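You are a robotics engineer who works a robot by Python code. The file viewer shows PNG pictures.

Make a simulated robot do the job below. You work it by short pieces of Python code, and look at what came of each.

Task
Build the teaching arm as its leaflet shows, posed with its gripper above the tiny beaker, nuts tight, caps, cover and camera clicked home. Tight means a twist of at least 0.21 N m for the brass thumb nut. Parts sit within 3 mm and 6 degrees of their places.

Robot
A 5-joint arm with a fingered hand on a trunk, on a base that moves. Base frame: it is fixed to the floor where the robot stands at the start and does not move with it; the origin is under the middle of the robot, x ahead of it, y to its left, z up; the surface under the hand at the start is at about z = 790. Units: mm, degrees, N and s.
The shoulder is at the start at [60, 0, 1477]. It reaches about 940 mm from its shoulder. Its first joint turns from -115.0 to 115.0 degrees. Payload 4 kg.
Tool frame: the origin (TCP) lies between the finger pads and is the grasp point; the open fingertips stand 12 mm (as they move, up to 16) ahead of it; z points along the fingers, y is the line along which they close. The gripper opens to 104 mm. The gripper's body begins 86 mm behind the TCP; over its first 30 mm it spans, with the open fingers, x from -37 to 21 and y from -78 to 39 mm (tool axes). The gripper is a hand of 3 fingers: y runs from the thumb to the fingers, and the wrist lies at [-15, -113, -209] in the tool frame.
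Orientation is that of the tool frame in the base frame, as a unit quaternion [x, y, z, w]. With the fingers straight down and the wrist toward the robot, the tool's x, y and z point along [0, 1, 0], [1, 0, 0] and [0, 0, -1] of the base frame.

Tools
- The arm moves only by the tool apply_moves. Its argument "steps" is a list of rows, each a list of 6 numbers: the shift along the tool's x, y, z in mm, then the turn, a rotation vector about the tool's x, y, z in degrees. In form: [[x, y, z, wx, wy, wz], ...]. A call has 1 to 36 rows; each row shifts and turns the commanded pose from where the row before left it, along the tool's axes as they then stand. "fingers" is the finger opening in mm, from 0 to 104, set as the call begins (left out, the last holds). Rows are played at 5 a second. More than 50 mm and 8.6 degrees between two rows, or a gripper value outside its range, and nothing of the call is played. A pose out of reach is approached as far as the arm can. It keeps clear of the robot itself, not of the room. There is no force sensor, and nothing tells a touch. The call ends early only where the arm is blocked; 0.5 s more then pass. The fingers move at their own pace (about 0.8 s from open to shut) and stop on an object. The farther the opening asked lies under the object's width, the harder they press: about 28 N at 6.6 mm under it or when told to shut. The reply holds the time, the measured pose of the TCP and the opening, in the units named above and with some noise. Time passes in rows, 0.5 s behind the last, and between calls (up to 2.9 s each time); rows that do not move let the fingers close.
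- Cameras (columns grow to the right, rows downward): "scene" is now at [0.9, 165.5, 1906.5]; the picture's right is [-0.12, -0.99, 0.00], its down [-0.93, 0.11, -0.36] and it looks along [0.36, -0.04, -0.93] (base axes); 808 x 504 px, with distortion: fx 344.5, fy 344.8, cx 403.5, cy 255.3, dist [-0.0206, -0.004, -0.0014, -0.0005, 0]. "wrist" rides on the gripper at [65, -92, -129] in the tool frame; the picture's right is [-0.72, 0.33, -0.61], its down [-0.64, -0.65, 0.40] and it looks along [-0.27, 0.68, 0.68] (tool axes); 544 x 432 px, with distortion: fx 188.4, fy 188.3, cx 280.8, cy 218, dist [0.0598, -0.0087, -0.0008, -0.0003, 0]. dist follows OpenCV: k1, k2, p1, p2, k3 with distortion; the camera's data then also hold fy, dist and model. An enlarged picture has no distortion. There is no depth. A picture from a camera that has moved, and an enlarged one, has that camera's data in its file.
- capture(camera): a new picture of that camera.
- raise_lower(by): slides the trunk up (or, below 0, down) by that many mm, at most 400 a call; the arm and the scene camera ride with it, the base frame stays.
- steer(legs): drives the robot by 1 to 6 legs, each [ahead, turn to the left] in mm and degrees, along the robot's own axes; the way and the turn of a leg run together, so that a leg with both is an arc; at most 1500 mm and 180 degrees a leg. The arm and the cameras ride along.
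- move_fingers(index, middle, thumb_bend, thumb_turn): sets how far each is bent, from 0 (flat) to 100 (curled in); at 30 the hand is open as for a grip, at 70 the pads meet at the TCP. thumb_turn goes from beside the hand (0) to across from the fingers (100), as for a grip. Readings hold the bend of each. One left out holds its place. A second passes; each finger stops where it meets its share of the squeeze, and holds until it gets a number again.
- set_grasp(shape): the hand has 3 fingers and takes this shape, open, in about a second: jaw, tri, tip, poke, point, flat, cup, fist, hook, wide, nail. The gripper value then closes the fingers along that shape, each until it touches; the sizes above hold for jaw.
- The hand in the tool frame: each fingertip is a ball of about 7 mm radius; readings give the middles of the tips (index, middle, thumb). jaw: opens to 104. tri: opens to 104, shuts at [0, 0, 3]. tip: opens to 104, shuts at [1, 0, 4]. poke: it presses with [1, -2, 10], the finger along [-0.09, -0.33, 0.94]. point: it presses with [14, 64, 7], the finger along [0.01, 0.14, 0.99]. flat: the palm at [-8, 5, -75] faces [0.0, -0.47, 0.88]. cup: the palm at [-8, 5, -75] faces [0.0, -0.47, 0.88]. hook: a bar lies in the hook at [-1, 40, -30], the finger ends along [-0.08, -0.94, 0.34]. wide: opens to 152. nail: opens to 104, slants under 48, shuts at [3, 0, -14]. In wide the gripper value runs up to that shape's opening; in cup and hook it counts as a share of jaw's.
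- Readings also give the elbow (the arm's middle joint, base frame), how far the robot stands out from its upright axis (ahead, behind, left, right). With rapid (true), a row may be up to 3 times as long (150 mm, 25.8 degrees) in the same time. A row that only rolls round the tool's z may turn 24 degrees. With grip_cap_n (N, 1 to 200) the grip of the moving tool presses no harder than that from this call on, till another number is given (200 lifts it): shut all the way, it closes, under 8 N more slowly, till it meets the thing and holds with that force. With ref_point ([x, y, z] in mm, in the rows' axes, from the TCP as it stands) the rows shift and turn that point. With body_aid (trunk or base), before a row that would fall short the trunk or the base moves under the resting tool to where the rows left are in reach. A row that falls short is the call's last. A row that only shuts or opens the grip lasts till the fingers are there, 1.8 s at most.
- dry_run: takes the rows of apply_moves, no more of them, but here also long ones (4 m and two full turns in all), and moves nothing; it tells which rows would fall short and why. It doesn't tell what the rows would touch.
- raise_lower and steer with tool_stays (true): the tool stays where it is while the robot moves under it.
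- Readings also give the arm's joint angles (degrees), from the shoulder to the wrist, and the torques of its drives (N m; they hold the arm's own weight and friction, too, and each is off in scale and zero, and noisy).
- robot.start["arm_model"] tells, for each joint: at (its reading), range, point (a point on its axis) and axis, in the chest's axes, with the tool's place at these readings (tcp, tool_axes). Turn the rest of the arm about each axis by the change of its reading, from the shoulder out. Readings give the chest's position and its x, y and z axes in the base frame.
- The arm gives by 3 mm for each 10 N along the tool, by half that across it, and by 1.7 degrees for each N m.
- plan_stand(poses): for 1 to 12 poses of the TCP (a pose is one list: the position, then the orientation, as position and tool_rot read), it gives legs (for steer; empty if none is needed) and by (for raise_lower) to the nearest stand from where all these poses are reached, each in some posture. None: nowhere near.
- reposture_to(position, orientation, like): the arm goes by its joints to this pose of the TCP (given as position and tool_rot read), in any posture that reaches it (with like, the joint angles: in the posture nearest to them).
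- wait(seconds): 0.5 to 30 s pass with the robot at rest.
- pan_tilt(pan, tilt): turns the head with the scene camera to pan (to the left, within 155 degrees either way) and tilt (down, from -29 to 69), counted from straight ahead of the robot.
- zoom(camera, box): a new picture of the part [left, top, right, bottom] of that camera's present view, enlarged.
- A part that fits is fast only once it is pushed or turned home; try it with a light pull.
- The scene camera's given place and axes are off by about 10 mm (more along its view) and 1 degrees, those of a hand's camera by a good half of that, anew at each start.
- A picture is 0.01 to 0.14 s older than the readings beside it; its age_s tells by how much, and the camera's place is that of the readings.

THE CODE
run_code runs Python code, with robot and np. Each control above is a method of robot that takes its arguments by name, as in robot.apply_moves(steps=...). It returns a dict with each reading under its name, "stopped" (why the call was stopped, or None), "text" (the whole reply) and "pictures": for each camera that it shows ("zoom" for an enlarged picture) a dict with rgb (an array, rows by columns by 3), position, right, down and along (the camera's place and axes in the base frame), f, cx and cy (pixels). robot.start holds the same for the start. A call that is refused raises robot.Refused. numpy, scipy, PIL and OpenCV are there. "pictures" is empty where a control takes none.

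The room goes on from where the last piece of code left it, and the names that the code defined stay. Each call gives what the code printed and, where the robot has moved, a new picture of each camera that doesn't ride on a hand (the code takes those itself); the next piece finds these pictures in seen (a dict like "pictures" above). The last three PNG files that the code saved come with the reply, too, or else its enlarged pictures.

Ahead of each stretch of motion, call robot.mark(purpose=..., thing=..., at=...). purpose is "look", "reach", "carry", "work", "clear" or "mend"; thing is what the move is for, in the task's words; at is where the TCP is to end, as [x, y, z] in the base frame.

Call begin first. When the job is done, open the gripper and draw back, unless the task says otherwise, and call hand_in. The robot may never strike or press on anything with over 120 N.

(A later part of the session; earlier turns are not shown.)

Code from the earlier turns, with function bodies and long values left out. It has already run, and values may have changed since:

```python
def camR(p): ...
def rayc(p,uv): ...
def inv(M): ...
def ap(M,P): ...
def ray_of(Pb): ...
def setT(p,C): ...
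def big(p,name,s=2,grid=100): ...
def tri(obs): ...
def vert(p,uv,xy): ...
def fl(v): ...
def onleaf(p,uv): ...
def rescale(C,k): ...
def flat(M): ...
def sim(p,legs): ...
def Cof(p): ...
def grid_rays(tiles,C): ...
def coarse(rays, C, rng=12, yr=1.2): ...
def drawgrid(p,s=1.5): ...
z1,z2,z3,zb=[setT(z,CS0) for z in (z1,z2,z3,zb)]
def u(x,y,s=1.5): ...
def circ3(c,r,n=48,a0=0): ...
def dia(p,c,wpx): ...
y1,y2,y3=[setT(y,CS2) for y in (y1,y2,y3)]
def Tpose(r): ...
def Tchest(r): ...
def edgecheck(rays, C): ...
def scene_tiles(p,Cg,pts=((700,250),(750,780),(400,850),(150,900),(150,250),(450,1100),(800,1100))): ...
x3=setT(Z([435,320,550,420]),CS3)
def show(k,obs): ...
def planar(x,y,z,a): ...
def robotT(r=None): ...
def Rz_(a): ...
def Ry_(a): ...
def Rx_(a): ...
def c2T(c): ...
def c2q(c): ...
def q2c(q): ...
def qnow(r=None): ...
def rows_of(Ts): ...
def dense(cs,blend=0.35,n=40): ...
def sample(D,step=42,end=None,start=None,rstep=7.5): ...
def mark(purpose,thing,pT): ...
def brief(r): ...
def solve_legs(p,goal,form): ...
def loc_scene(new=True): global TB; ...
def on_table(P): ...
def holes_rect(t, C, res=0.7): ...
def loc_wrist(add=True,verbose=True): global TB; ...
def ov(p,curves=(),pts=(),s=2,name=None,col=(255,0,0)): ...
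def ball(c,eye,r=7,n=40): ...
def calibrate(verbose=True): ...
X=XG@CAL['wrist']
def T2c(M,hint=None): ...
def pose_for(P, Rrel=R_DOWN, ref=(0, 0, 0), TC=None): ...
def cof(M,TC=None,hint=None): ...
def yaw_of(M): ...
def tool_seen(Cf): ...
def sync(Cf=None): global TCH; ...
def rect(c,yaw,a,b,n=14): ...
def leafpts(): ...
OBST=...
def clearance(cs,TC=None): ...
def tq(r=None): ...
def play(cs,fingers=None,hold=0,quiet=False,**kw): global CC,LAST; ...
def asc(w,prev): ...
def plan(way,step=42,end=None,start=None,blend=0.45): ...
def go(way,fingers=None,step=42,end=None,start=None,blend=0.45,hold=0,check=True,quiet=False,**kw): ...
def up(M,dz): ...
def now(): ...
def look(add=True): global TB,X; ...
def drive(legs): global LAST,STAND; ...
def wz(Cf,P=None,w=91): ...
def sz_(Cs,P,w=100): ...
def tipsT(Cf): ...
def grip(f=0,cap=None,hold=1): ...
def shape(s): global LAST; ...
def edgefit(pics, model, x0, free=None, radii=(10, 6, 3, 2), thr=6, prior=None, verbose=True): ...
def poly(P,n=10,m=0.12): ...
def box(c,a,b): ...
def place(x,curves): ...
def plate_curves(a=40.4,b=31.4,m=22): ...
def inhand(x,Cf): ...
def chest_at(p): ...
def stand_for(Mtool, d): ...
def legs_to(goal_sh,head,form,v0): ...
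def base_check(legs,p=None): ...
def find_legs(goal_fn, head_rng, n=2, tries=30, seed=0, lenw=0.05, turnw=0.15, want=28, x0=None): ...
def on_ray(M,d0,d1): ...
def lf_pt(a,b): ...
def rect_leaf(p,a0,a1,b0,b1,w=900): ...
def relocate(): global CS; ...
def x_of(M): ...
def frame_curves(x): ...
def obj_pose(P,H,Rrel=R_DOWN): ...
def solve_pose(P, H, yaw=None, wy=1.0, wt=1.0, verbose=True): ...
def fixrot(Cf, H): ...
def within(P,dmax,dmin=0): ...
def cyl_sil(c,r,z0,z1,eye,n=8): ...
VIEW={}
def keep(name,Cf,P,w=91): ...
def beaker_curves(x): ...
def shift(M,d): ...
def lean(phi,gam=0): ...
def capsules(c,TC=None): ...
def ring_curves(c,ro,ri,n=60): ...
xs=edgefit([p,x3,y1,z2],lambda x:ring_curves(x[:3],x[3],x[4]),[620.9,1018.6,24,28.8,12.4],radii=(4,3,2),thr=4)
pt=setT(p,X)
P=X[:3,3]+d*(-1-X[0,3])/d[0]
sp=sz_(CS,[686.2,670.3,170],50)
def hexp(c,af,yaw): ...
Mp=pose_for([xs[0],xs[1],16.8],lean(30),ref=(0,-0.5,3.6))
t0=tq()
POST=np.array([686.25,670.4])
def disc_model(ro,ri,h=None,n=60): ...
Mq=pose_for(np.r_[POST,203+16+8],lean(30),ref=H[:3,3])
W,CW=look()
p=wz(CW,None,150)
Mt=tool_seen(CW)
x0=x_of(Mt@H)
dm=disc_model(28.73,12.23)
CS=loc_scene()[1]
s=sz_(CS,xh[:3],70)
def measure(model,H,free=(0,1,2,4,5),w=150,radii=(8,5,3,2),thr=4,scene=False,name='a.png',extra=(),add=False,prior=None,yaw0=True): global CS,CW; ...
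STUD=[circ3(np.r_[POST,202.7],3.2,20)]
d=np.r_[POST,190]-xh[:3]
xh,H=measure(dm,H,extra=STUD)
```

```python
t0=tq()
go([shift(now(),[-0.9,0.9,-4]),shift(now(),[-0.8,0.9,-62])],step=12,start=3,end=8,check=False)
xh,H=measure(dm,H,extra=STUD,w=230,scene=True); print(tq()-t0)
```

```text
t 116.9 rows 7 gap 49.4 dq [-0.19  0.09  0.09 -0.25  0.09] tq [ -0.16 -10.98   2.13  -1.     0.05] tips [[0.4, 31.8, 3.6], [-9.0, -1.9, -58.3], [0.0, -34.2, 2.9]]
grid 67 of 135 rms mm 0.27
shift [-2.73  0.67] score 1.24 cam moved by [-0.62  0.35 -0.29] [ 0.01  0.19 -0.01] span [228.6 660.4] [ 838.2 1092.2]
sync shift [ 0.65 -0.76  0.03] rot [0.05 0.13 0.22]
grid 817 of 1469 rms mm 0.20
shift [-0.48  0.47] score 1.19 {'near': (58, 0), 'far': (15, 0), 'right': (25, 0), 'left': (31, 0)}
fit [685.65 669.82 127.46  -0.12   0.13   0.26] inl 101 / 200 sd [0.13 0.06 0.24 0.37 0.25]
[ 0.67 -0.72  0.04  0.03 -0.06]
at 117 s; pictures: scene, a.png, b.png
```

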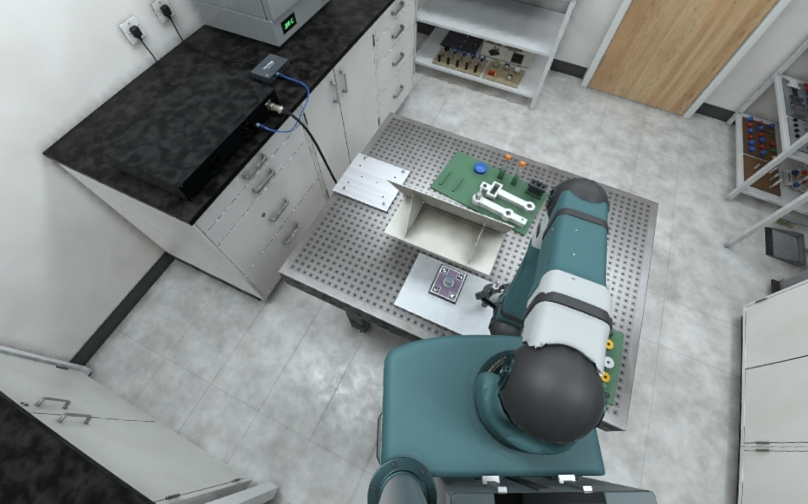

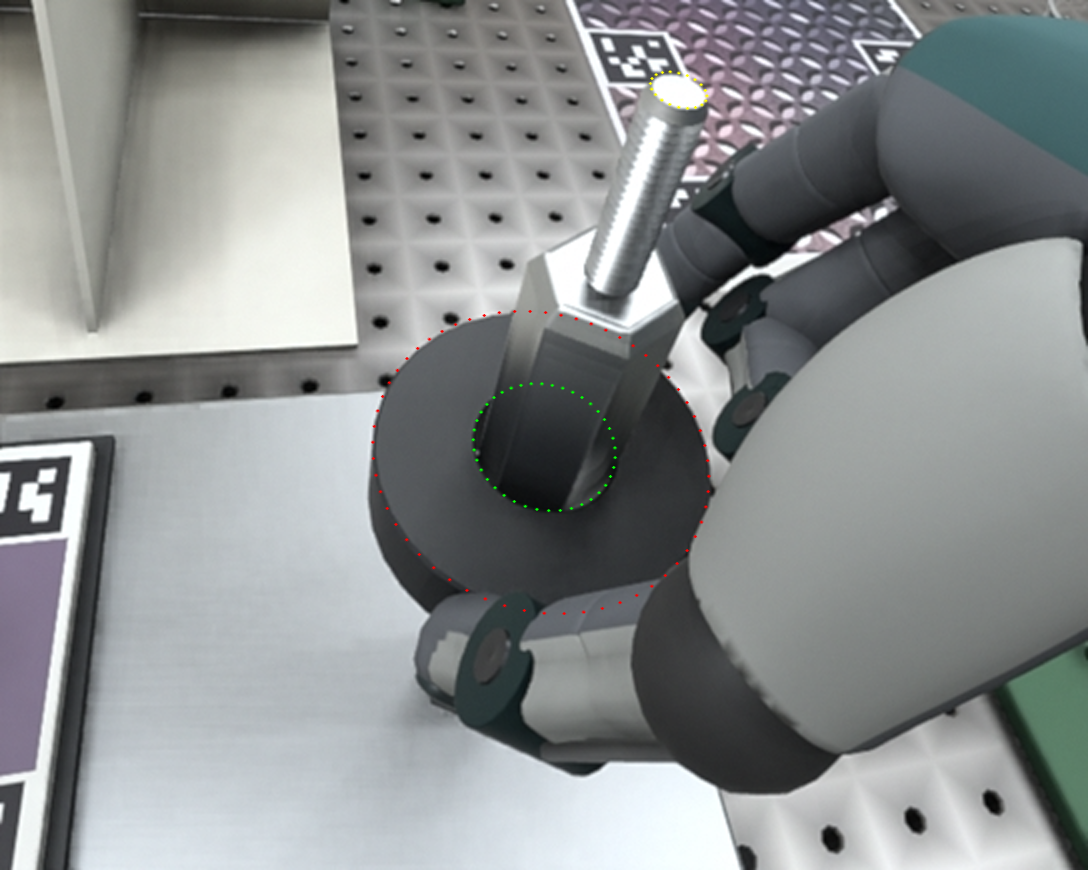

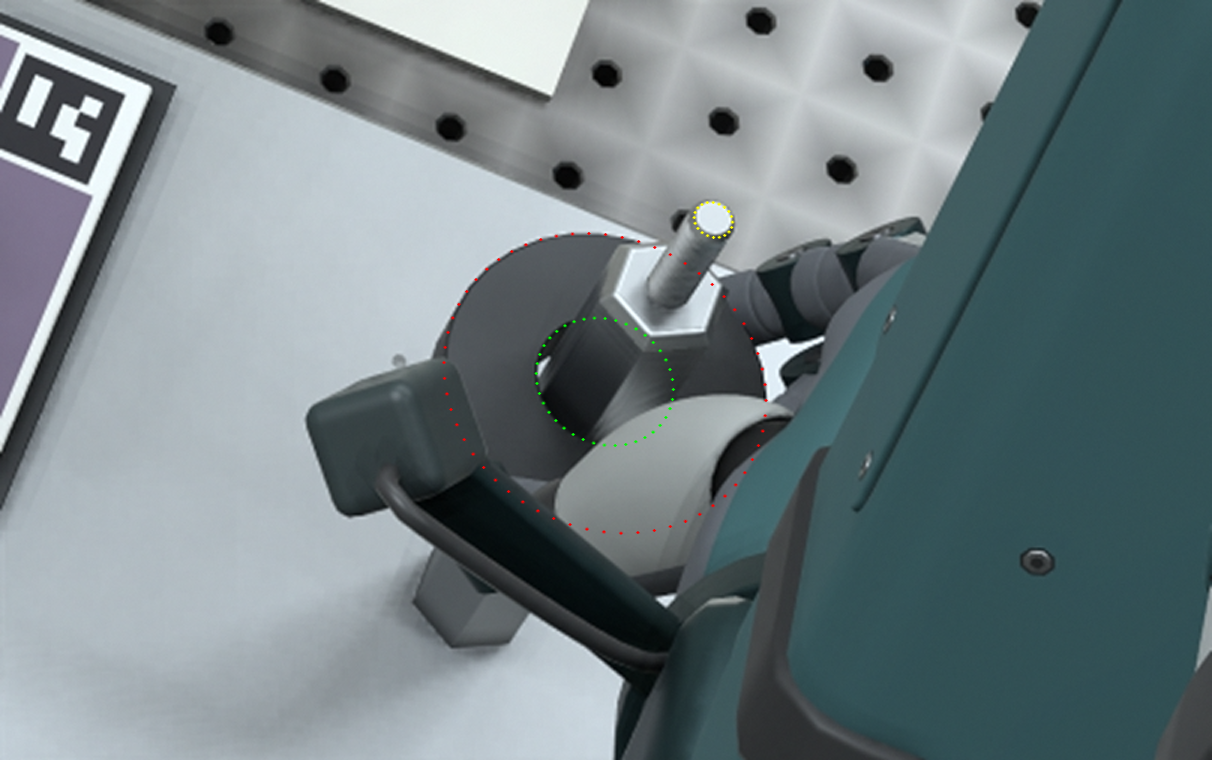

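```python
t0=tq()
go([shift(now(),[0.4,0.4,30.2-xh[2]])],step=22,start=8,end=3,check=False)
xh,H=measure(dm,H,w=170,name='b.png'); print(tq()-t0)
if xh[2]<32.5:
    mark('clear','black spacer',[720,740,120])
    grip(72,hold=1)
    mark('reach','white tube',[780.5,1014.4,110])
    del OBST['tube']
    M0=now(); side=-M0[:3,0].copy(); side[2]=0; side/=np.linalg.norm(side)
    Mp=pose_for([780.5,1014.4,109.5],lean(30),ref=(0,-1,3.3))
    M1=pose_for(M0[:3,3]+side*15+[0,0,45],lean(30)); M2=pose_for(M0[:3,3]+side*75+[0,0,110],lean(30))
    cs=plan([up(M0,20),M1,M2,up(Mp,90),up(Mp,35)],start=8,end=6); print(clearance(cs)); 
    for c in cs: print(ap(inv(TCH@c2T(c)),np.r_[POST,(TCH@c2T(c))[2,3]]).round(),(TCH@c2T(c))[:3,3].round())
```

```text
t 118.7 rows 7 gap 49.6 dq [-0.19  0.08 -0.11 -0.04  0.09] tq [  0.19 -10.36   1.4   -0.98   0.04] tips [[0.4, 31.8, 3.6], [-9.0, -1.9, -58.3], [0.0, -34.2, 2.9]]
grid 42 of 70 rms mm 0.16
shift [-0.5   0.18] score 1.26 cam moved by [ 0.16  0.61 -0.16] [-0.07  0.15  0.  ] span [355.6 660.4] [609.6 787.4]
sync shift [-0.21 -0.78  0.01] rot [-0.09  0.12  0.25]
fit [685.95 669.94  30.69  -0.08  -0.38  -0.94] inl 53 / 100 sd [0.1  0.07 0.19 0.24 0.29]
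[ 0.35  0.62 -0.73  0.02 -0.01]
t 120.0 rows 1 gap 70.7 dq [-0.19  0.08 -0.11 -0.04  0.09] tq [-0.12 -9.91  1.8  -0.89  0.05] tips [[-1.0, 43.0, 4.1], [-8.7, -3.9, -47.9], [-1.9, -44.0, 2.1]]
{'post': (11, 'palm')}
[ 2. -1.  1.] [686. 673.  27.]
[ 2. -1.  1.] [686. 673.  42.]
[12. -2.  7.] [692. 682.  66.]
[33. -6. 19.] [705. 705.  96.]
[ 56. -16.  32.] [717. 729. 124.]
[ 76. -46.  44.] [720. 763. 144.]
[ 89. -88.  51.] [717. 802. 153.]
[  98. -131.   57.] [718. 841. 162.]
[ 104. -175.   60.] [724. 879. 171.]
[ 106. -219.   61.] [733. 917. 179.]
[ 106. -263.   61.] [747. 953. 188.]
[ 102. -305.   59.] [765. 988. 196.]
[  98. -339.   56.] [ 782. 1015.  185.]
[  98. -340.   56.] [ 782. 1015.  160.]
[  98. -340.   56.] [ 782. 1015.  147.]
at 120 s; pictures: scene, b.png
```

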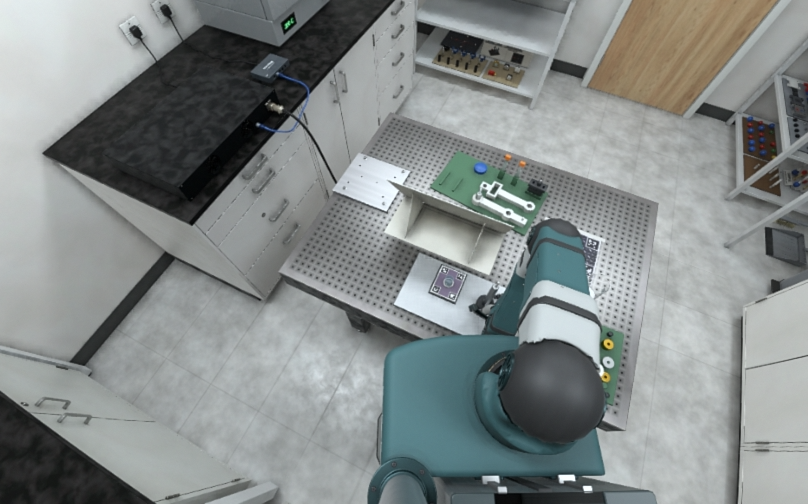

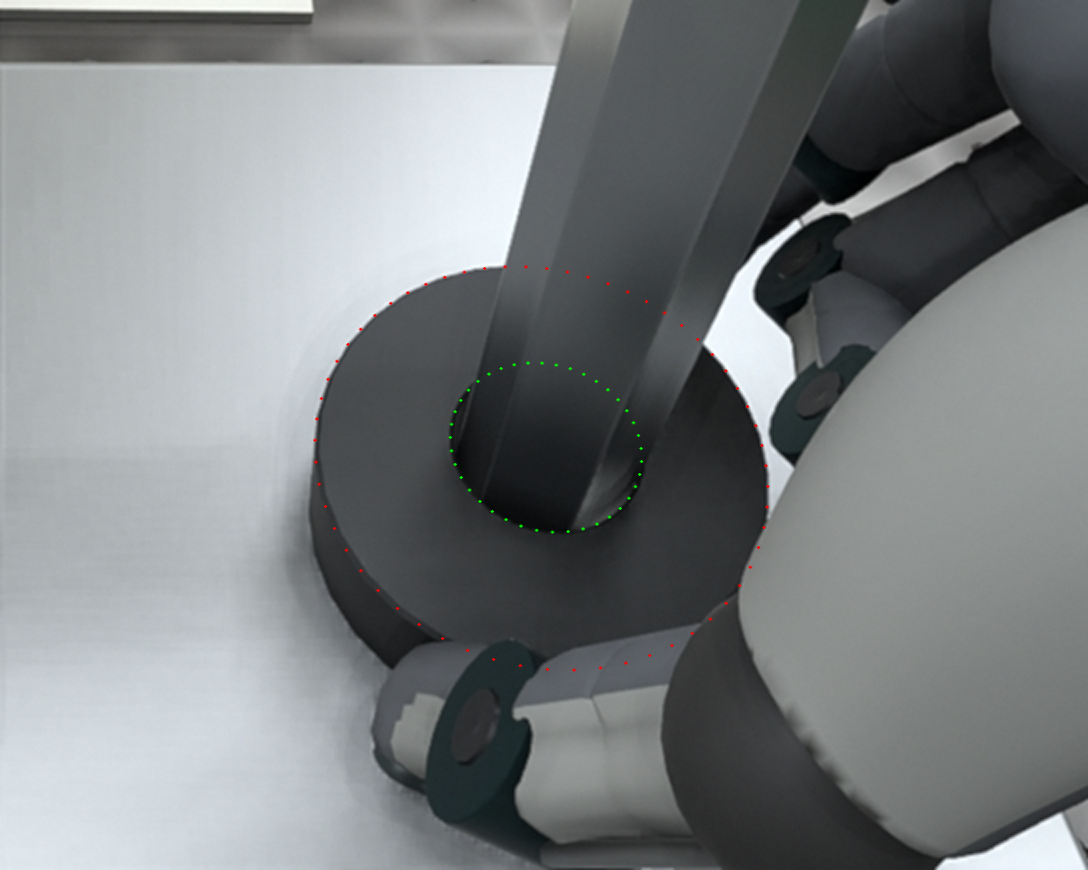

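```python
play(cs,hold=1)
W,CW=look(); p=keep('tube',CW,[780.5,1014.4,118],140)
xs=edgefit([p,x3,y1,z2],lambda x:ring_curves(x[:3],x[3],x[4]),[780.5,1014.4,118,20.5,12.2],radii=(5,3,2),thr=4)
ov(p,ring_curves(xs[:3],xs[3],xs[4]),name='b.png')
Mp=pose_for([xs[0],xs[1],108.5],lean(30),ref=(0,-1,3.3))
go([Mp],step=14,start=8,end=3,check=False,fingers=52)
grip(0,12,hold=4)
W,CW=look(False); p=wz(CW,None,150); ov(p,ring_curves(xs[:3],xs[3],xs[4])+[ball(c,CW[:3,3]) for c in tipsT(CW)],name='a.png'); print(tipsT(CW))
```

```text
t 123.3 rows 15 gap 70.7 dq [-0.01 -0.2   0.23  0.01 -0.41] tq [  0.37 -11.43   1.73  -0.79  -0.02] tips [[-1.0, 43.0, 4.1], [-9.6, -3.4, -46.6], [-1.9, -44.0, 2.1]]
grid 81 of 91 rms mm 0.14
shift [1.29 1.84] score 1.79 cam moved by [ 1.4   2.01 -0.53] [-0.    0.06  0.03] span [101.6 939.8] [ 838.2 1143. ]
sync shift [-0.82  1.03  0.55] rot [ 0.13 -0.24  0.38]
fit [ 780.66 1014.67  117.96   20.89   11.94] inl 377 / 400 sd [0.02 0.02 0.04 0.02 0.02]
t 124.5 rows 4 gap 51.7 dq [-0.1  -0.04  0.22 -0.24 -0.21] tq [ -0.15 -10.9    1.44  -0.97   0.03] tips [[0.6, 32.3, 4.2], [-9.6, -3.4, -46.6], [0.4, -34.4, 3.3]]
t 126.3 rows 4 gap 37.0 dq [-0.1  -0.04  0.22 -0.24 -0.31] tq [ -0.09 -10.97   1.34  -0.99   0.09] tips [[0.7, 24.4, 3.9], [-8.6, -3.3, -55.0], [-1.0, -26.0, 3.4]]
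grid 79 of 97 rms mm 0.14
shift [-1.86  2.01] score 1.61 cam moved by [0.28 0.45 1.1 ] [0.13 0.01 0.03] span [203.2 939.8] [ 838.2 1143. ]
sync shift [-0.3  -0.49 -0.06] rot [ 0.17 -0.25  0.35]
[[ 778.82 1038.43  107.67]
 [ 817.65 1012.78  154.12]
 [ 783.42  988.21  107.13]]
at 126 s; pictures: scene, b.png, a.png
```

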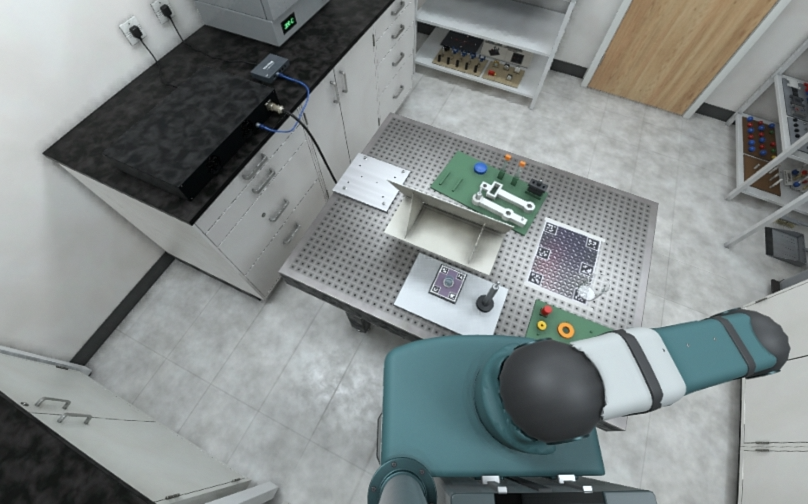

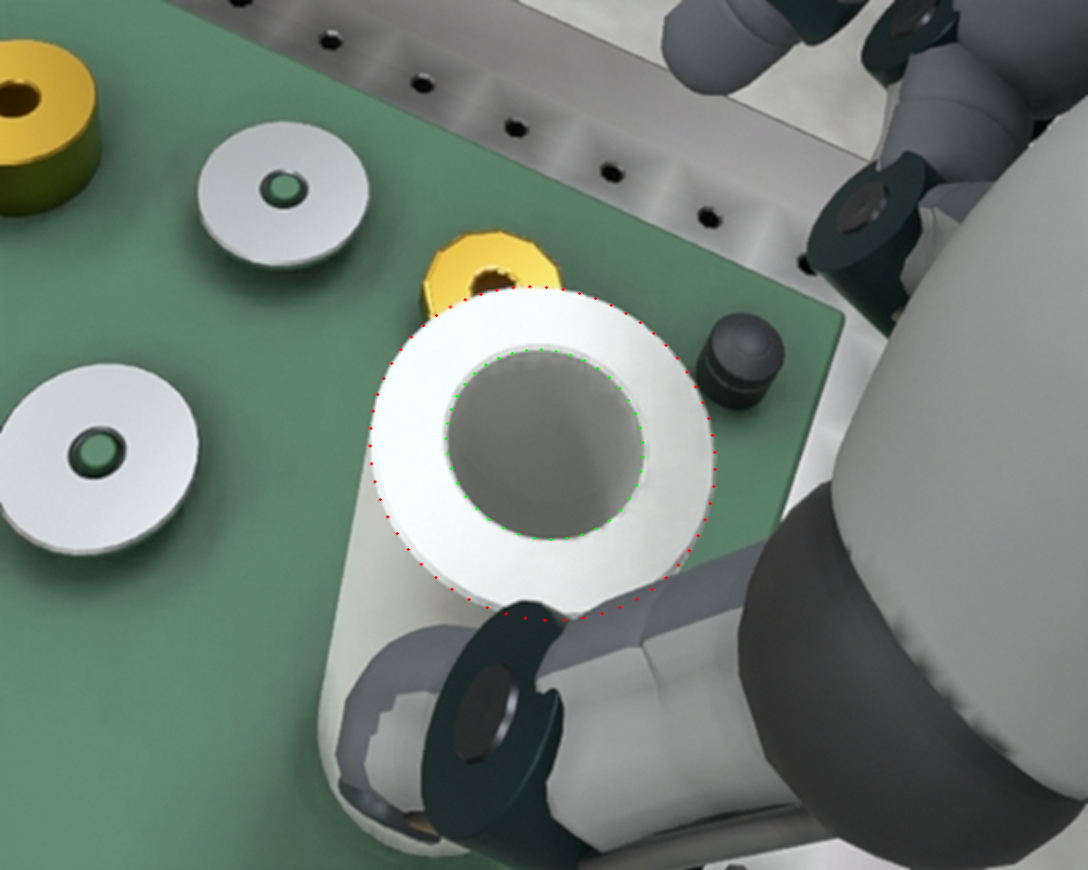

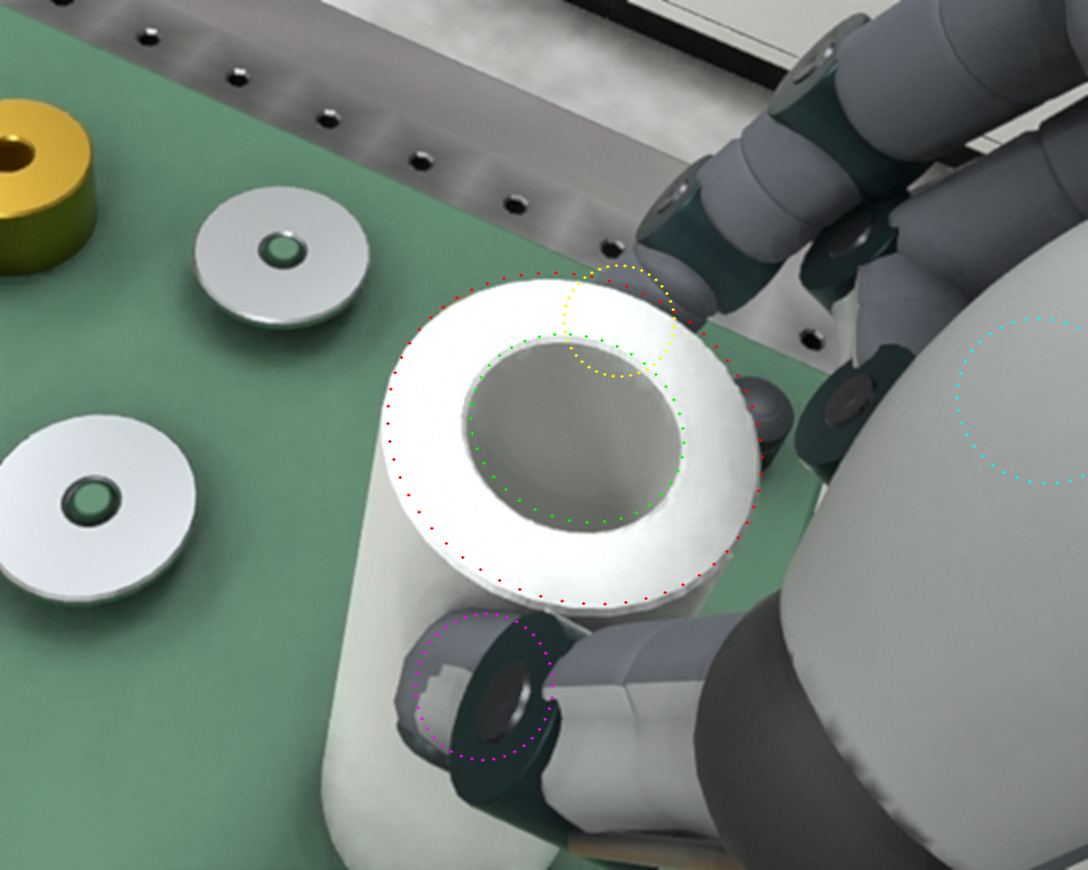

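```python
def cyl_model(ro,ri,h,top=True,rb=None,bottom_all=False):
    rb=rb or ro
    def m(x,p):
        R=Rz_(x[3])@Rx_(x[4])@Ry_(x[5]); eye=R.T@(np.array(p['position'])-x[:3]); cv=[]
        if top:
            cv.append(circ3([0,0,0],ro,50))
            if ri: cv.append(circ3([0,0,0],ri,30))
        cv+=cyl_sil([0,0],rb,-h*0.95,-h*0.1,eye,max(4,int(h/4)))
        a=np.arctan2(eye[1],eye[0])+np.linspace(-1.25,1.25,24); cv.append(np.c_[rb*np.cos(a),rb*np.sin(a),np.full(24,-h)])
        return place(x[:6],cv)
    return m
H=inhand(np.r_[xs[0],xs[1]-0.7,xs[2],0,0,0],CW)
mark('carry','white tube',[686.2,670.4,130])
Mq=pose_for(np.r_[POST,203+110+7],lean(30),ref=H[:3,3])
go([up(now(),130),up(now(),225),up(Mq,18),Mq],start=6,end=5,hold=2)
tm=cyl_model(20.9,12.1,110)
xh,H=measure(tm,H,w=230,scene=True,extra=STUD,add=True); print('bottom',place(xh,[[0,0,-110]]),POST)
```

```text
clear {}
t 130.3 rows 19 gap 36.8 dq [-0.19  0.27 -0.21  0.08  0.29] tq [ -0.11 -10.51   1.89  -0.97   0.12] tips [[0.7, 24.4, 3.9], [-8.7, -3.5, -57.5], [-1.0, -26.0, 3.4]]
grid 331 of 434 rms mm 0.42
shift [1.37 1.86] score 1.63 cam moved by [ 0.81  0.86 -0.7 ] [ 0.07  0.03 -0.01] span [-0.  0.] [ 838.2 1143. ]
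sync shift [-0.85 -0.56 -1.74] rot [-0.14 -0.11  0.08]
grid 716 of 1333 rms mm 0.19
shift [-0.76  0.59] score 1.15 {'near': (51, 0), 'far': (15, 0), 'right': (25, 0), 'left': (8, 0)}
fit [686.86 669.15 319.81  55.03   0.24  -0.39] inl 193 / 316 sd [0.1  0.05 0.18 0.04 0.03]
bottom [array([686.91, 670.02, 209.82])] [686.25 670.4 ]
at 130 s; pictures: scene, a.png, b.png
```

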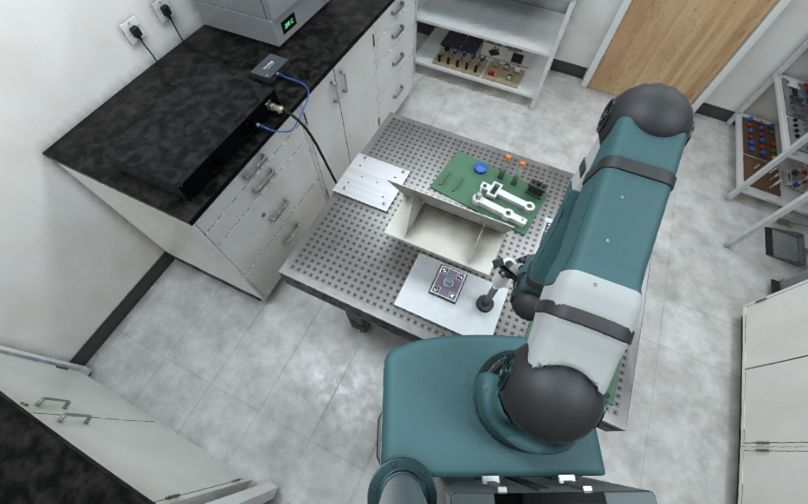

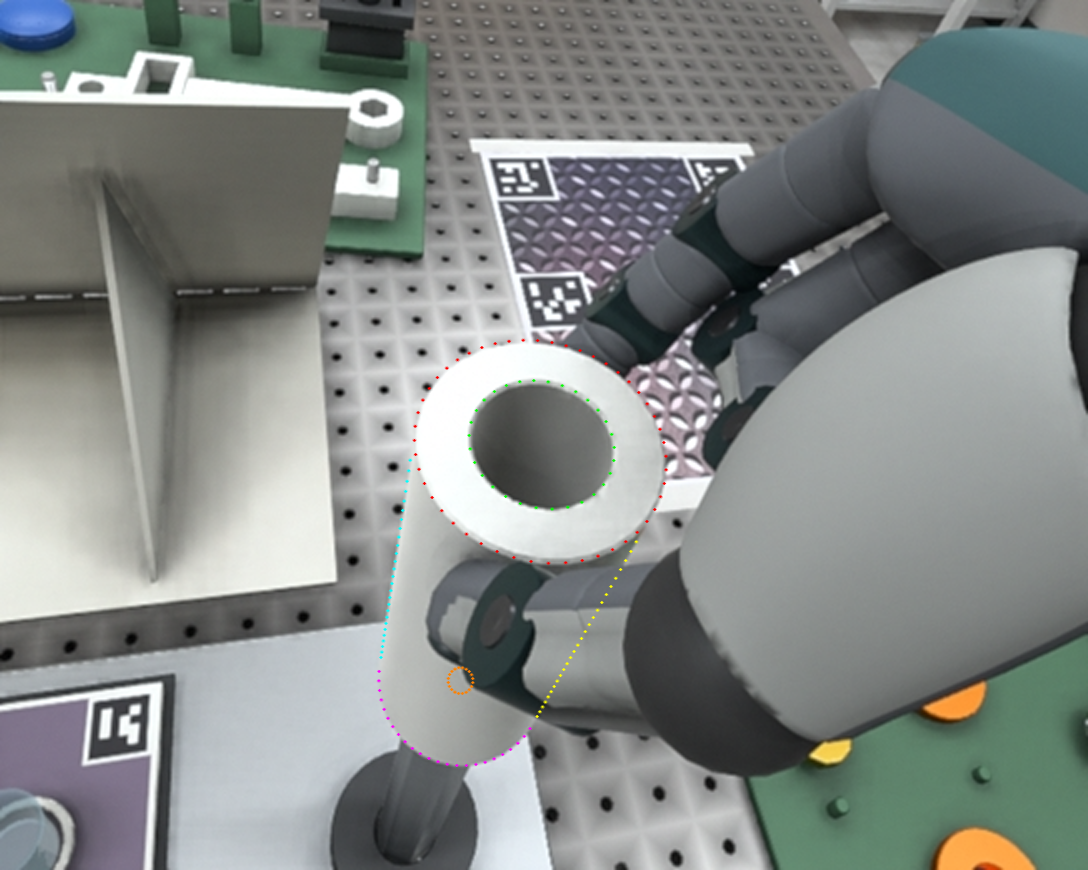

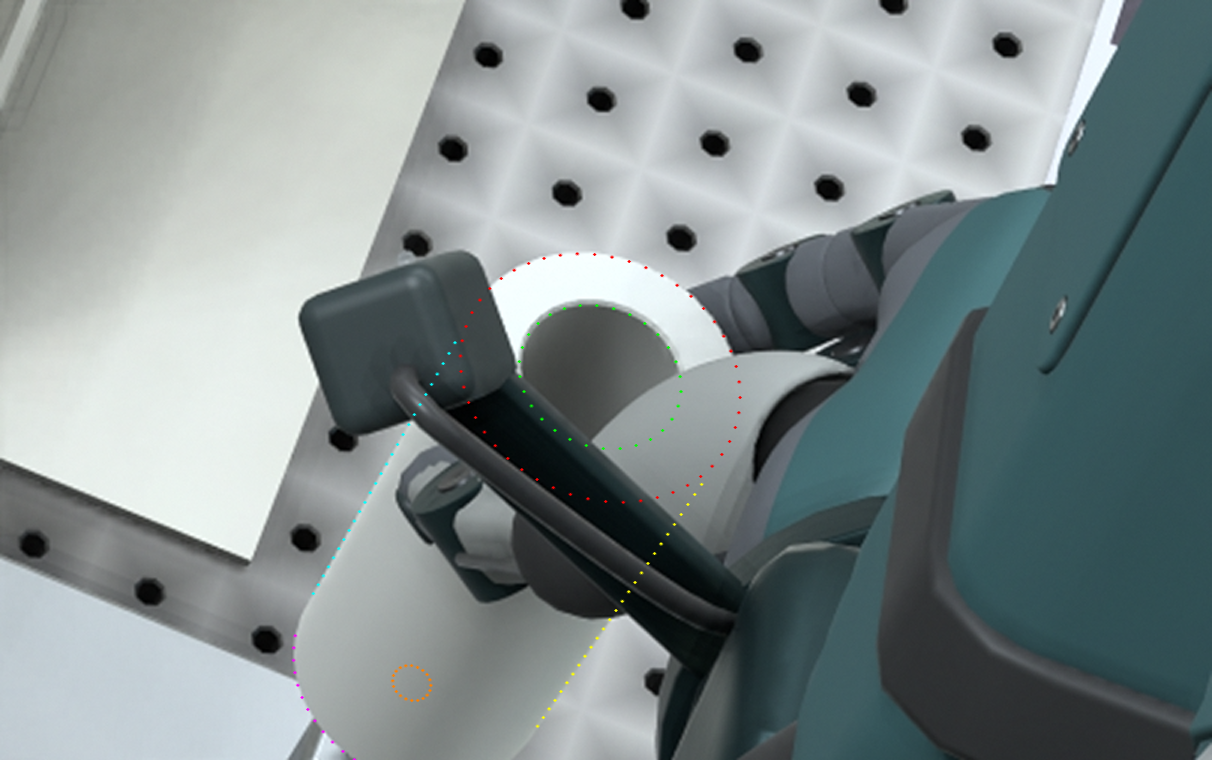

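```python
t0=tq()
go([shift(now(),[-0.6,0.8,-12]),shift(now(),[-0.6,0.8,-56])],step=12,start=6,end=5,check=False)
xh,H=measure(tm,H,w=230); print('bottom',place(xh,[[0,0,-110]]),tq()-t0)
if xh[2]<267:
    t0=tq(); go([shift(now(),[POST[0]-xh[0],POST[1]-xh[1],-30]),shift(now(),[POST[0]-xh[0],POST[1]-xh[1],140.2-xh[2]])],step=24,start=8,end=3,check=False)
    xh,H=measure(tm,H,w=230); print('bottom',place(xh,[[0,0,-110]]),tq()-t0)
```

```text
t 131.8 rows 6 gap 36.8 dq [-0.19  0.17 -0.03  0.01  0.39] tq [  0.1  -10.73   1.8   -0.95   0.03] tips [[0.7, 24.4, 3.9], [-8.7, -3.5, -57.5], [-1.0, -26.0, 3.4]]
grid 170 of 321 rms mm 0.37
shift [-4.08  0.56] score 1.15 cam moved by [ 0.07  0.66 -0.01] [-0.07  0.18 -0.05] span [-0.  25.4] [ 812.8 1092.2]
sync shift [-0.18 -0.52 -1.48] rot [-0.16 -0.07 -0.  ]
fit [686.1  669.75 262.48  54.95   0.04  -0.29] inl 130 / 158 sd [0.12 0.06 0.19 0.06 0.05]
bottom [array([686.37, 670.25, 152.48])] [ 0.21 -0.22 -0.09  0.02 -0.09]
t 133.7 rows 7 gap 36.7 dq [-0.19  0.13  0.06 -0.05  0.39] tq [ -0.18 -10.57   2.36  -0.72   0.02] tips [[0.7, 24.4, 3.9], [-8.7, -3.5, -57.5], [-1.0, -26.0, 3.4]]
grid 89 of 202 rms mm 0.36
shift [-2.02  0.95] score 1.28 cam moved by [-0.88 -0.07 -0.56] [ 0.04  0.12 -0.08] span [177.8 660.4] [ 838.2 1092.2]
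sync shift [ 0.31 -0.96 -0.99] rot [-0.13 -0.11 -0.02]
fit [686.88 669.76 141.1   54.93   0.25   0.04] inl 116 / 158 sd [0.1  0.06 0.18 0.05 0.04]
bottom [array([686.44, 669.98,  31.1 ])] [-0.28  0.16  0.56  0.23 -0.01]
at 134 s; pictures: scene, a.png
```

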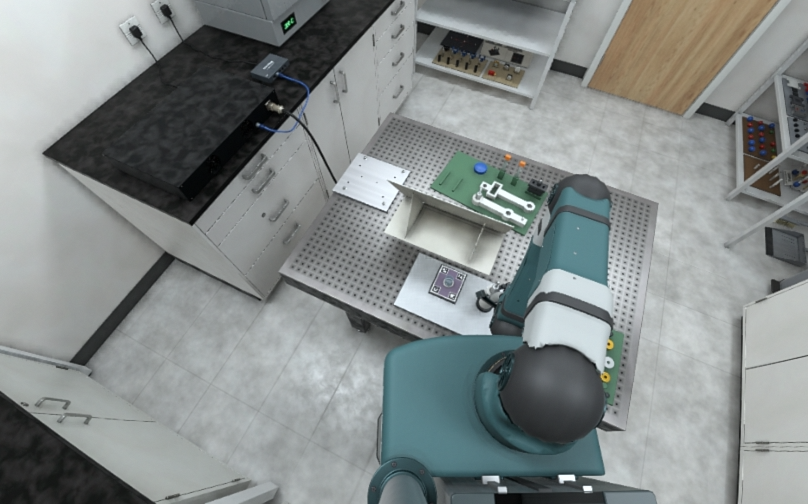

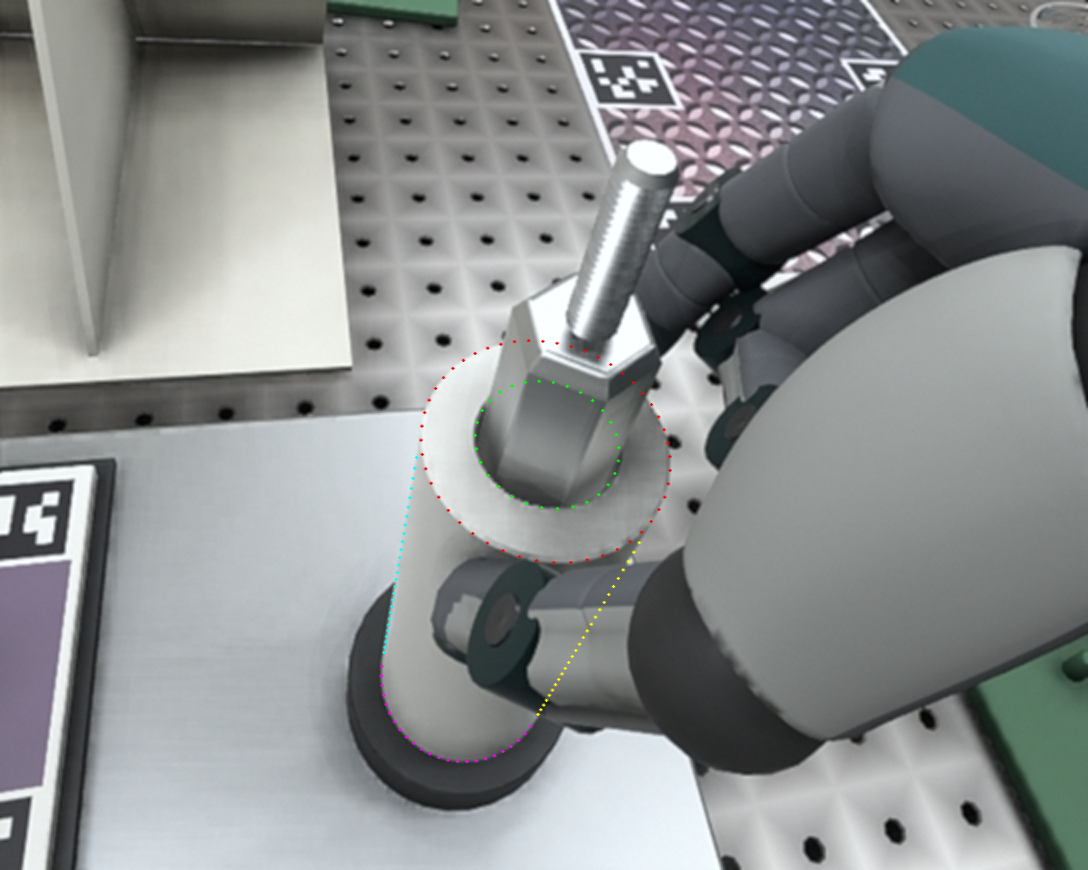

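```python
for k,a,b in [('bigpeg1',(419,162),(502,222)),('bigpeg2',(515,161),(568,113)),('bigpeg3',(223,162),(352,465)),('peg1',(407,245),(639,292)),('peg2',(512,240),(708,164)),('peg3',(400,334),(797,359)),('peg4',(203,337),(667,613))]:
    show(k,[(z2,a),(y1,u(*b))])
OBST['post']=np.vstack([[[686.2,670.3,z] for z in range(140,204,8)]]+[circ3([686.2,670.3,z],14,8) for z in range(20,141,20)])
mark('clear','white tube',[720,740,170])
grip(62,hold=1)
def side_of(M): s=-M[:3,0].copy(); s[2]=0; return s/np.linalg.norm(s)
mark('reach','orange ring',[656.7,943.2,18])
M0=now(); M1=pose_for(M0[:3,3]+side_of(M0)*20+[0,0,25],lean(30)); M2=pose_for(M0[:3,3]+side_of(M0)*80+[0,0,30],lean(30))
RL=lean(30,-0.8)
Mp=pose_for([656.65,943.2,15],RL,ref=(0,-1,3.5))
go([M1,M2,up(Mp,90),up(Mp,22)],start=8,end=5,hold=1)
W,CW=look(); p=keep('ringB',CW,[656.65,943.2,20],150)
xs=edgefit([p,x3,y1,z2],lambda x:ring_curves(x[:3],x[3],x[4]),[656.65,943.2,15.3,26,12.2],radii=(5,3,2),thr=4)
ov(p,ring_curves(xs[:3],xs[3],xs[4])+[circ3([xs[0],xs[1],8],26)],name='b.png'); print(tipsT(CW))
```

```text
bigpeg1 [781.77 939.49  14.89] [0.47 0.47]
bigpeg2 [782.87 865.51  14.25] [0.32 0.32]
bigpeg3 [ 780.48 1089.67   17.25] [0.9 0.9]
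peg1 [706.78 943.45  12.81] [0.07 0.07]
peg2 [707.75 863.23  16.97] [0.23 0.23]
peg3 [626.49 942.53  13.78] [0.08 0.08]
peg4 [ 625.2  1087.6    14.12] [0.2 0.2]
t 134.9 rows 1 gap 62.0 dq [-0.19  0.13  0.06 -0.05  0.39] tq [ -0.22 -10.44   2.05  -0.87   0.04] tips [[-0.7, 37.8, 4.4], [-8.9, -4.8, -47.9], [0.0, -39.1, 2.9]]
clear {'post': (11, 'palm')}
t 137.5 rows 12 gap 62.2 dq [ 0.06 -0.03  0.23 -0.29 -0.11] tq [  0.21 -11.79   0.23  -0.99  -0.01] tips [[-0.7, 37.8, 4.4], [-8.9, -4.8, -47.9], [0.0, -39.1, 2.9]]
grid 56 of 72 rms mm 0.22
shift [-3.4   3.35] score 1.74 cam moved by [-0.43 -0.24  2.08] [ 0.04  0.08 -0.1 ] span [330.2 812.8] [ 635. 1143.]
sync shift [-0.38  0.43  0.38] rot [ 0.24 -0.1   0.08]
fit [656.68 943.23  15.93  25.73  12.16] inl 375 / 400 sd [0.03 0.03 0.05 0.03 0.03]
[[641.52 980.79  38.04]
 [688.54 953.19  78.6 ]
 [670.68 909.61  38.37]]
at 138 s; pictures: scene, b.png
```

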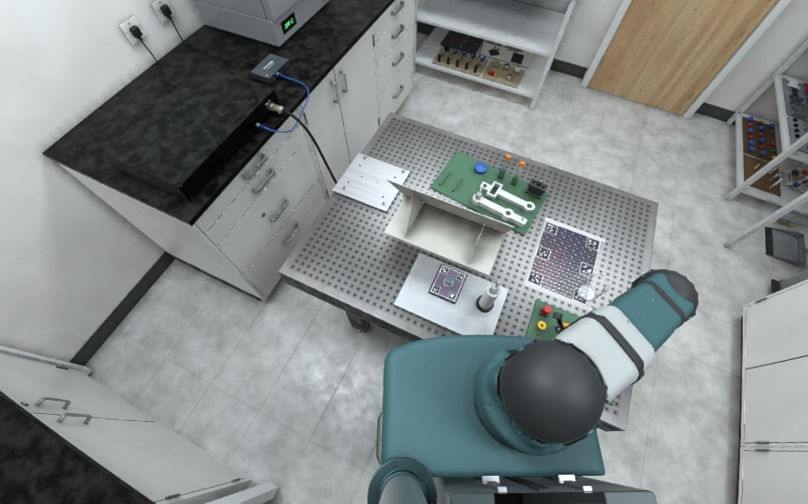

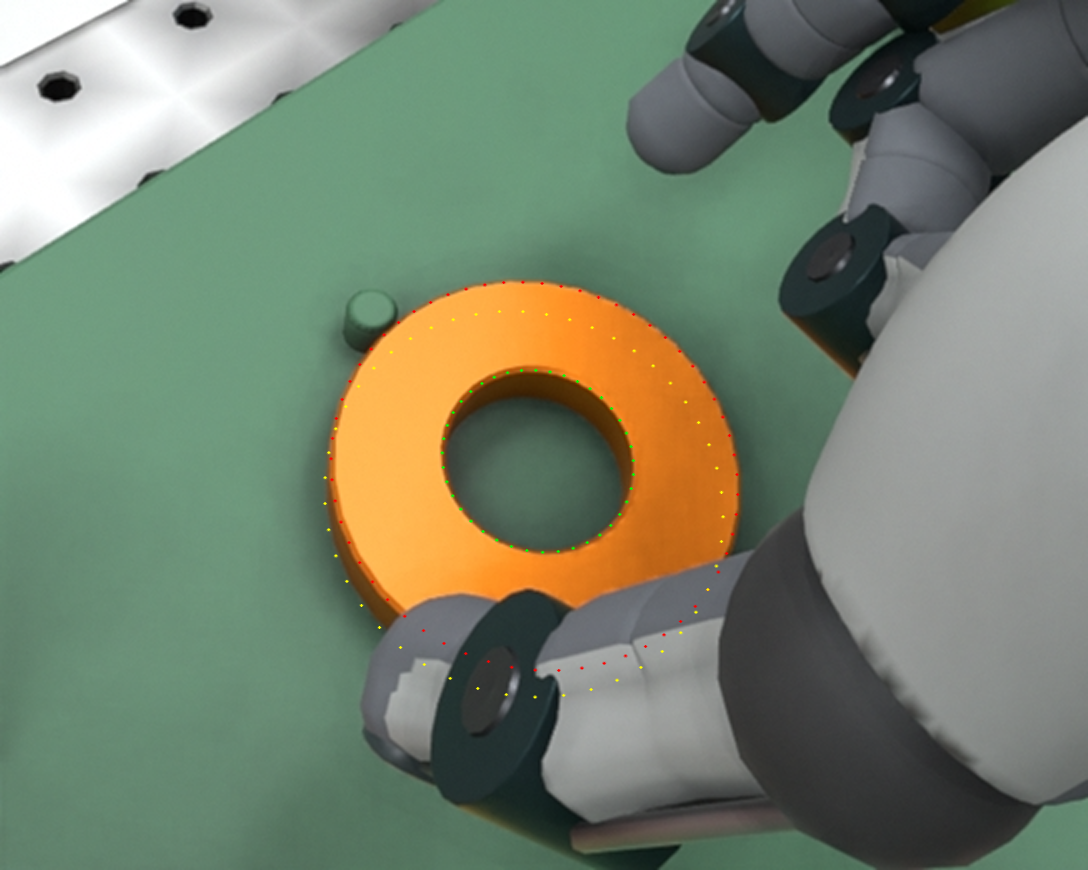

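```python
Mp=pose_for([xs[0],xs[1],14.6],RL,ref=(-0.3,-0.8,3.5))
t0=tq(); go([Mp],step=12,start=8,end=2.5,check=False,fingers=58); print(tq()-t0)
grip(0,5,hold=4)
W,CW=look(False); print(tipsT(CW)); H=inhand(np.r_[xs[:3],0,0,0],CW)
mark('carry','orange ring',[686.2,670.4,148])
go([up(now(),24)],step=12,start=4,end=8,check=False)
om=disc_model(25.73,12.16)
xh,H=measure(om,H,w=140)
```

```text
t 138.8 rows 4 gap 55.1 dq [-0.38 -0.62  1.16 -0.22  0.29] tq [-3.76 -8.74  0.56  0.56 -0.14] tips [[0.1, 36.3, 3.5], [-9.2, -3.8, -46.7], [0.7, -35.4, 2.7]]
[-3.97  3.05  0.33  1.55 -0.13]
t 140.3 rows 4 gap 46.0 dq [-0.48 -0.82  1.26 -0.02  0.29] tq [-1.38 -9.7  -0.52  0.27 -0.26] tips [[0.7, 27.6, 3.7], [-9.7, -4.2, -54.8], [1.3, -33.5, 3.4]]
grid 44 of 55 rms mm 0.15
shift [0.45 0.66] score 1.92 cam moved by [-0.84  1.42 -0.16] [-0.08 -0.06 -0.05] span [381.  812.8] [ 635. 1143.]
sync shift [-1.06 -4.44  1.93] rot [-0.41 -0.35  0.34]
[[644.96 964.36  18.42]
 [692.47 949.44  63.83]
 [668.09 907.81  18.67]]
t 141.4 rows 3 gap 27.7 dq [ 0.02  0.09  0.39 -0.27 -0.11] tq [ -0.84 -10.97  -0.12  -0.87   0.08] tips [[0.5, 20.7, 4.0], [-9.0, -4.3, -47.5], [-0.5, -23.1, 3.3]]
grid 45 of 68 rms mm 0.13
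shift [1.45 0.14] score 1.70 cam moved by [ 0.86  0.21 -0.01] [-0.01 -0.07  0.  ] span [355.6 812.8] [ 635. 1143.]
sync shift [ 1.99 -2.03 -0.67] rot [ 0.06 -0.27  0.14]
fit [658.85 945.84  37.34  -0.2   -0.24  11.08] inl 25 / 100 sd [0.15 0.28 0.52 0.59 0.5 ]
at 142 s; pictures: scene, a.png
```

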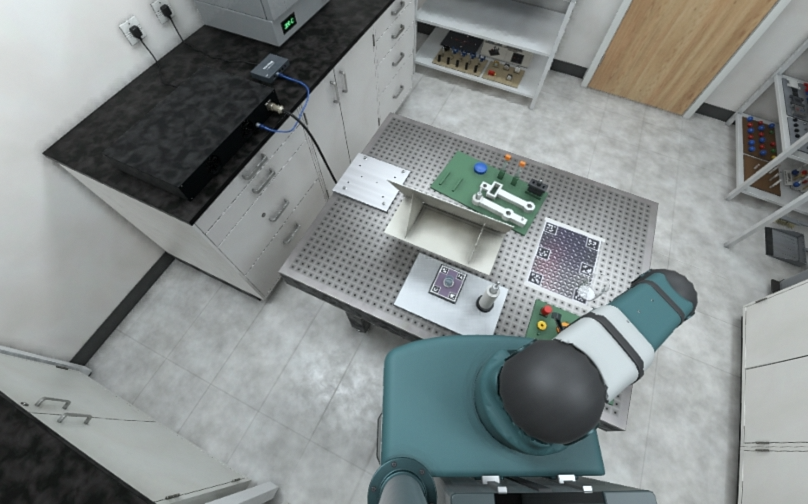

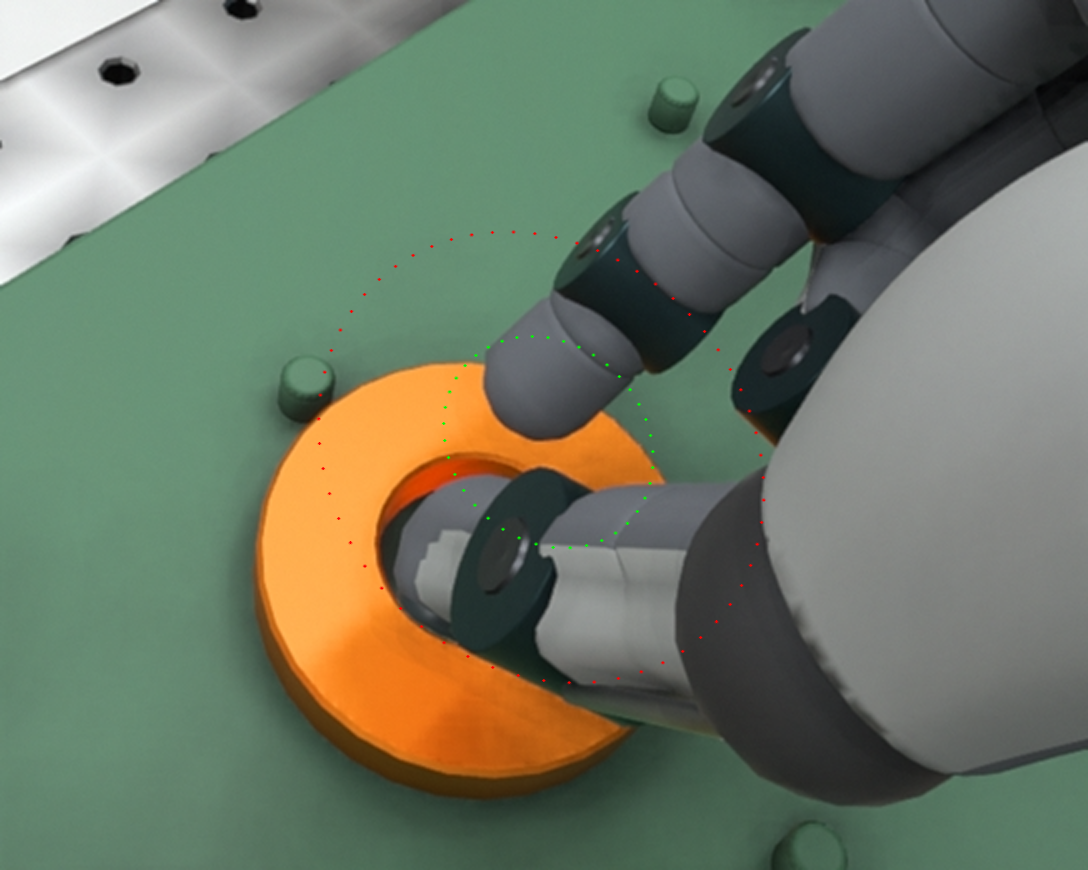

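```python
mark('mend','orange ring',[656.7,943.2,19])
shape('jaw')
RL=lean(0,-0.9)
Mp=pose_for([656.7,943.2,14.8],RL,ref=(0,-0.5,3.5))
go([up(Mp,22)],fingers=62,step=20,end=5,hold=1,check=False)
W,CW=look(); p=wz(CW,[656.65,943.2,20],150)
xs=edgefit([p],lambda x:ring_curves(x[:3],25.73,12.16),[656.65,943.2,15.93],free=[0,1],radii=(16,10,5,3,2),thr=6)
ov(p,ring_curves(xs[:3],25.73,12.16),name='b.png'); print(tipsT(CW))
```

```text
jaw t 142.9 gap 94.5 tips [[4.2, 55.6, 3.7], [-10.6, 52.4, 4.1], [-0.1, -56.5, 1.7]]
t 145.1 rows 9 gap 62.6 dq [-0.08  0.12  0.07  0.01 -0.2 ] tq [  0.04 -12.1   -0.78  -0.72   0.05] tips [[6.0, 38.5, 3.8], [-10.7, 37.9, 4.5], [-0.1, -39.0, 3.0]]
grid 28 of 46 rms mm 0.14
shift [-0.92  1.44] score 1.44 cam moved by [-1.12  0.67  0.14] [ 0.02  0.   -0.13] span [406.4 762. ] [ 660.4 1143. ]
sync shift [ 1.06 -1.97 -1.3 ] rot [ 0.1  -0.3   0.23]
fit [657.66 941.1   15.93] inl 83 / 100 sd [0.04 0.04]
[[619.22 958.72  36.36]
 [628.49 972.63  35.72]
 [688.38 923.22  36.24]]
at 145 s; pictures: scene, b.png
```

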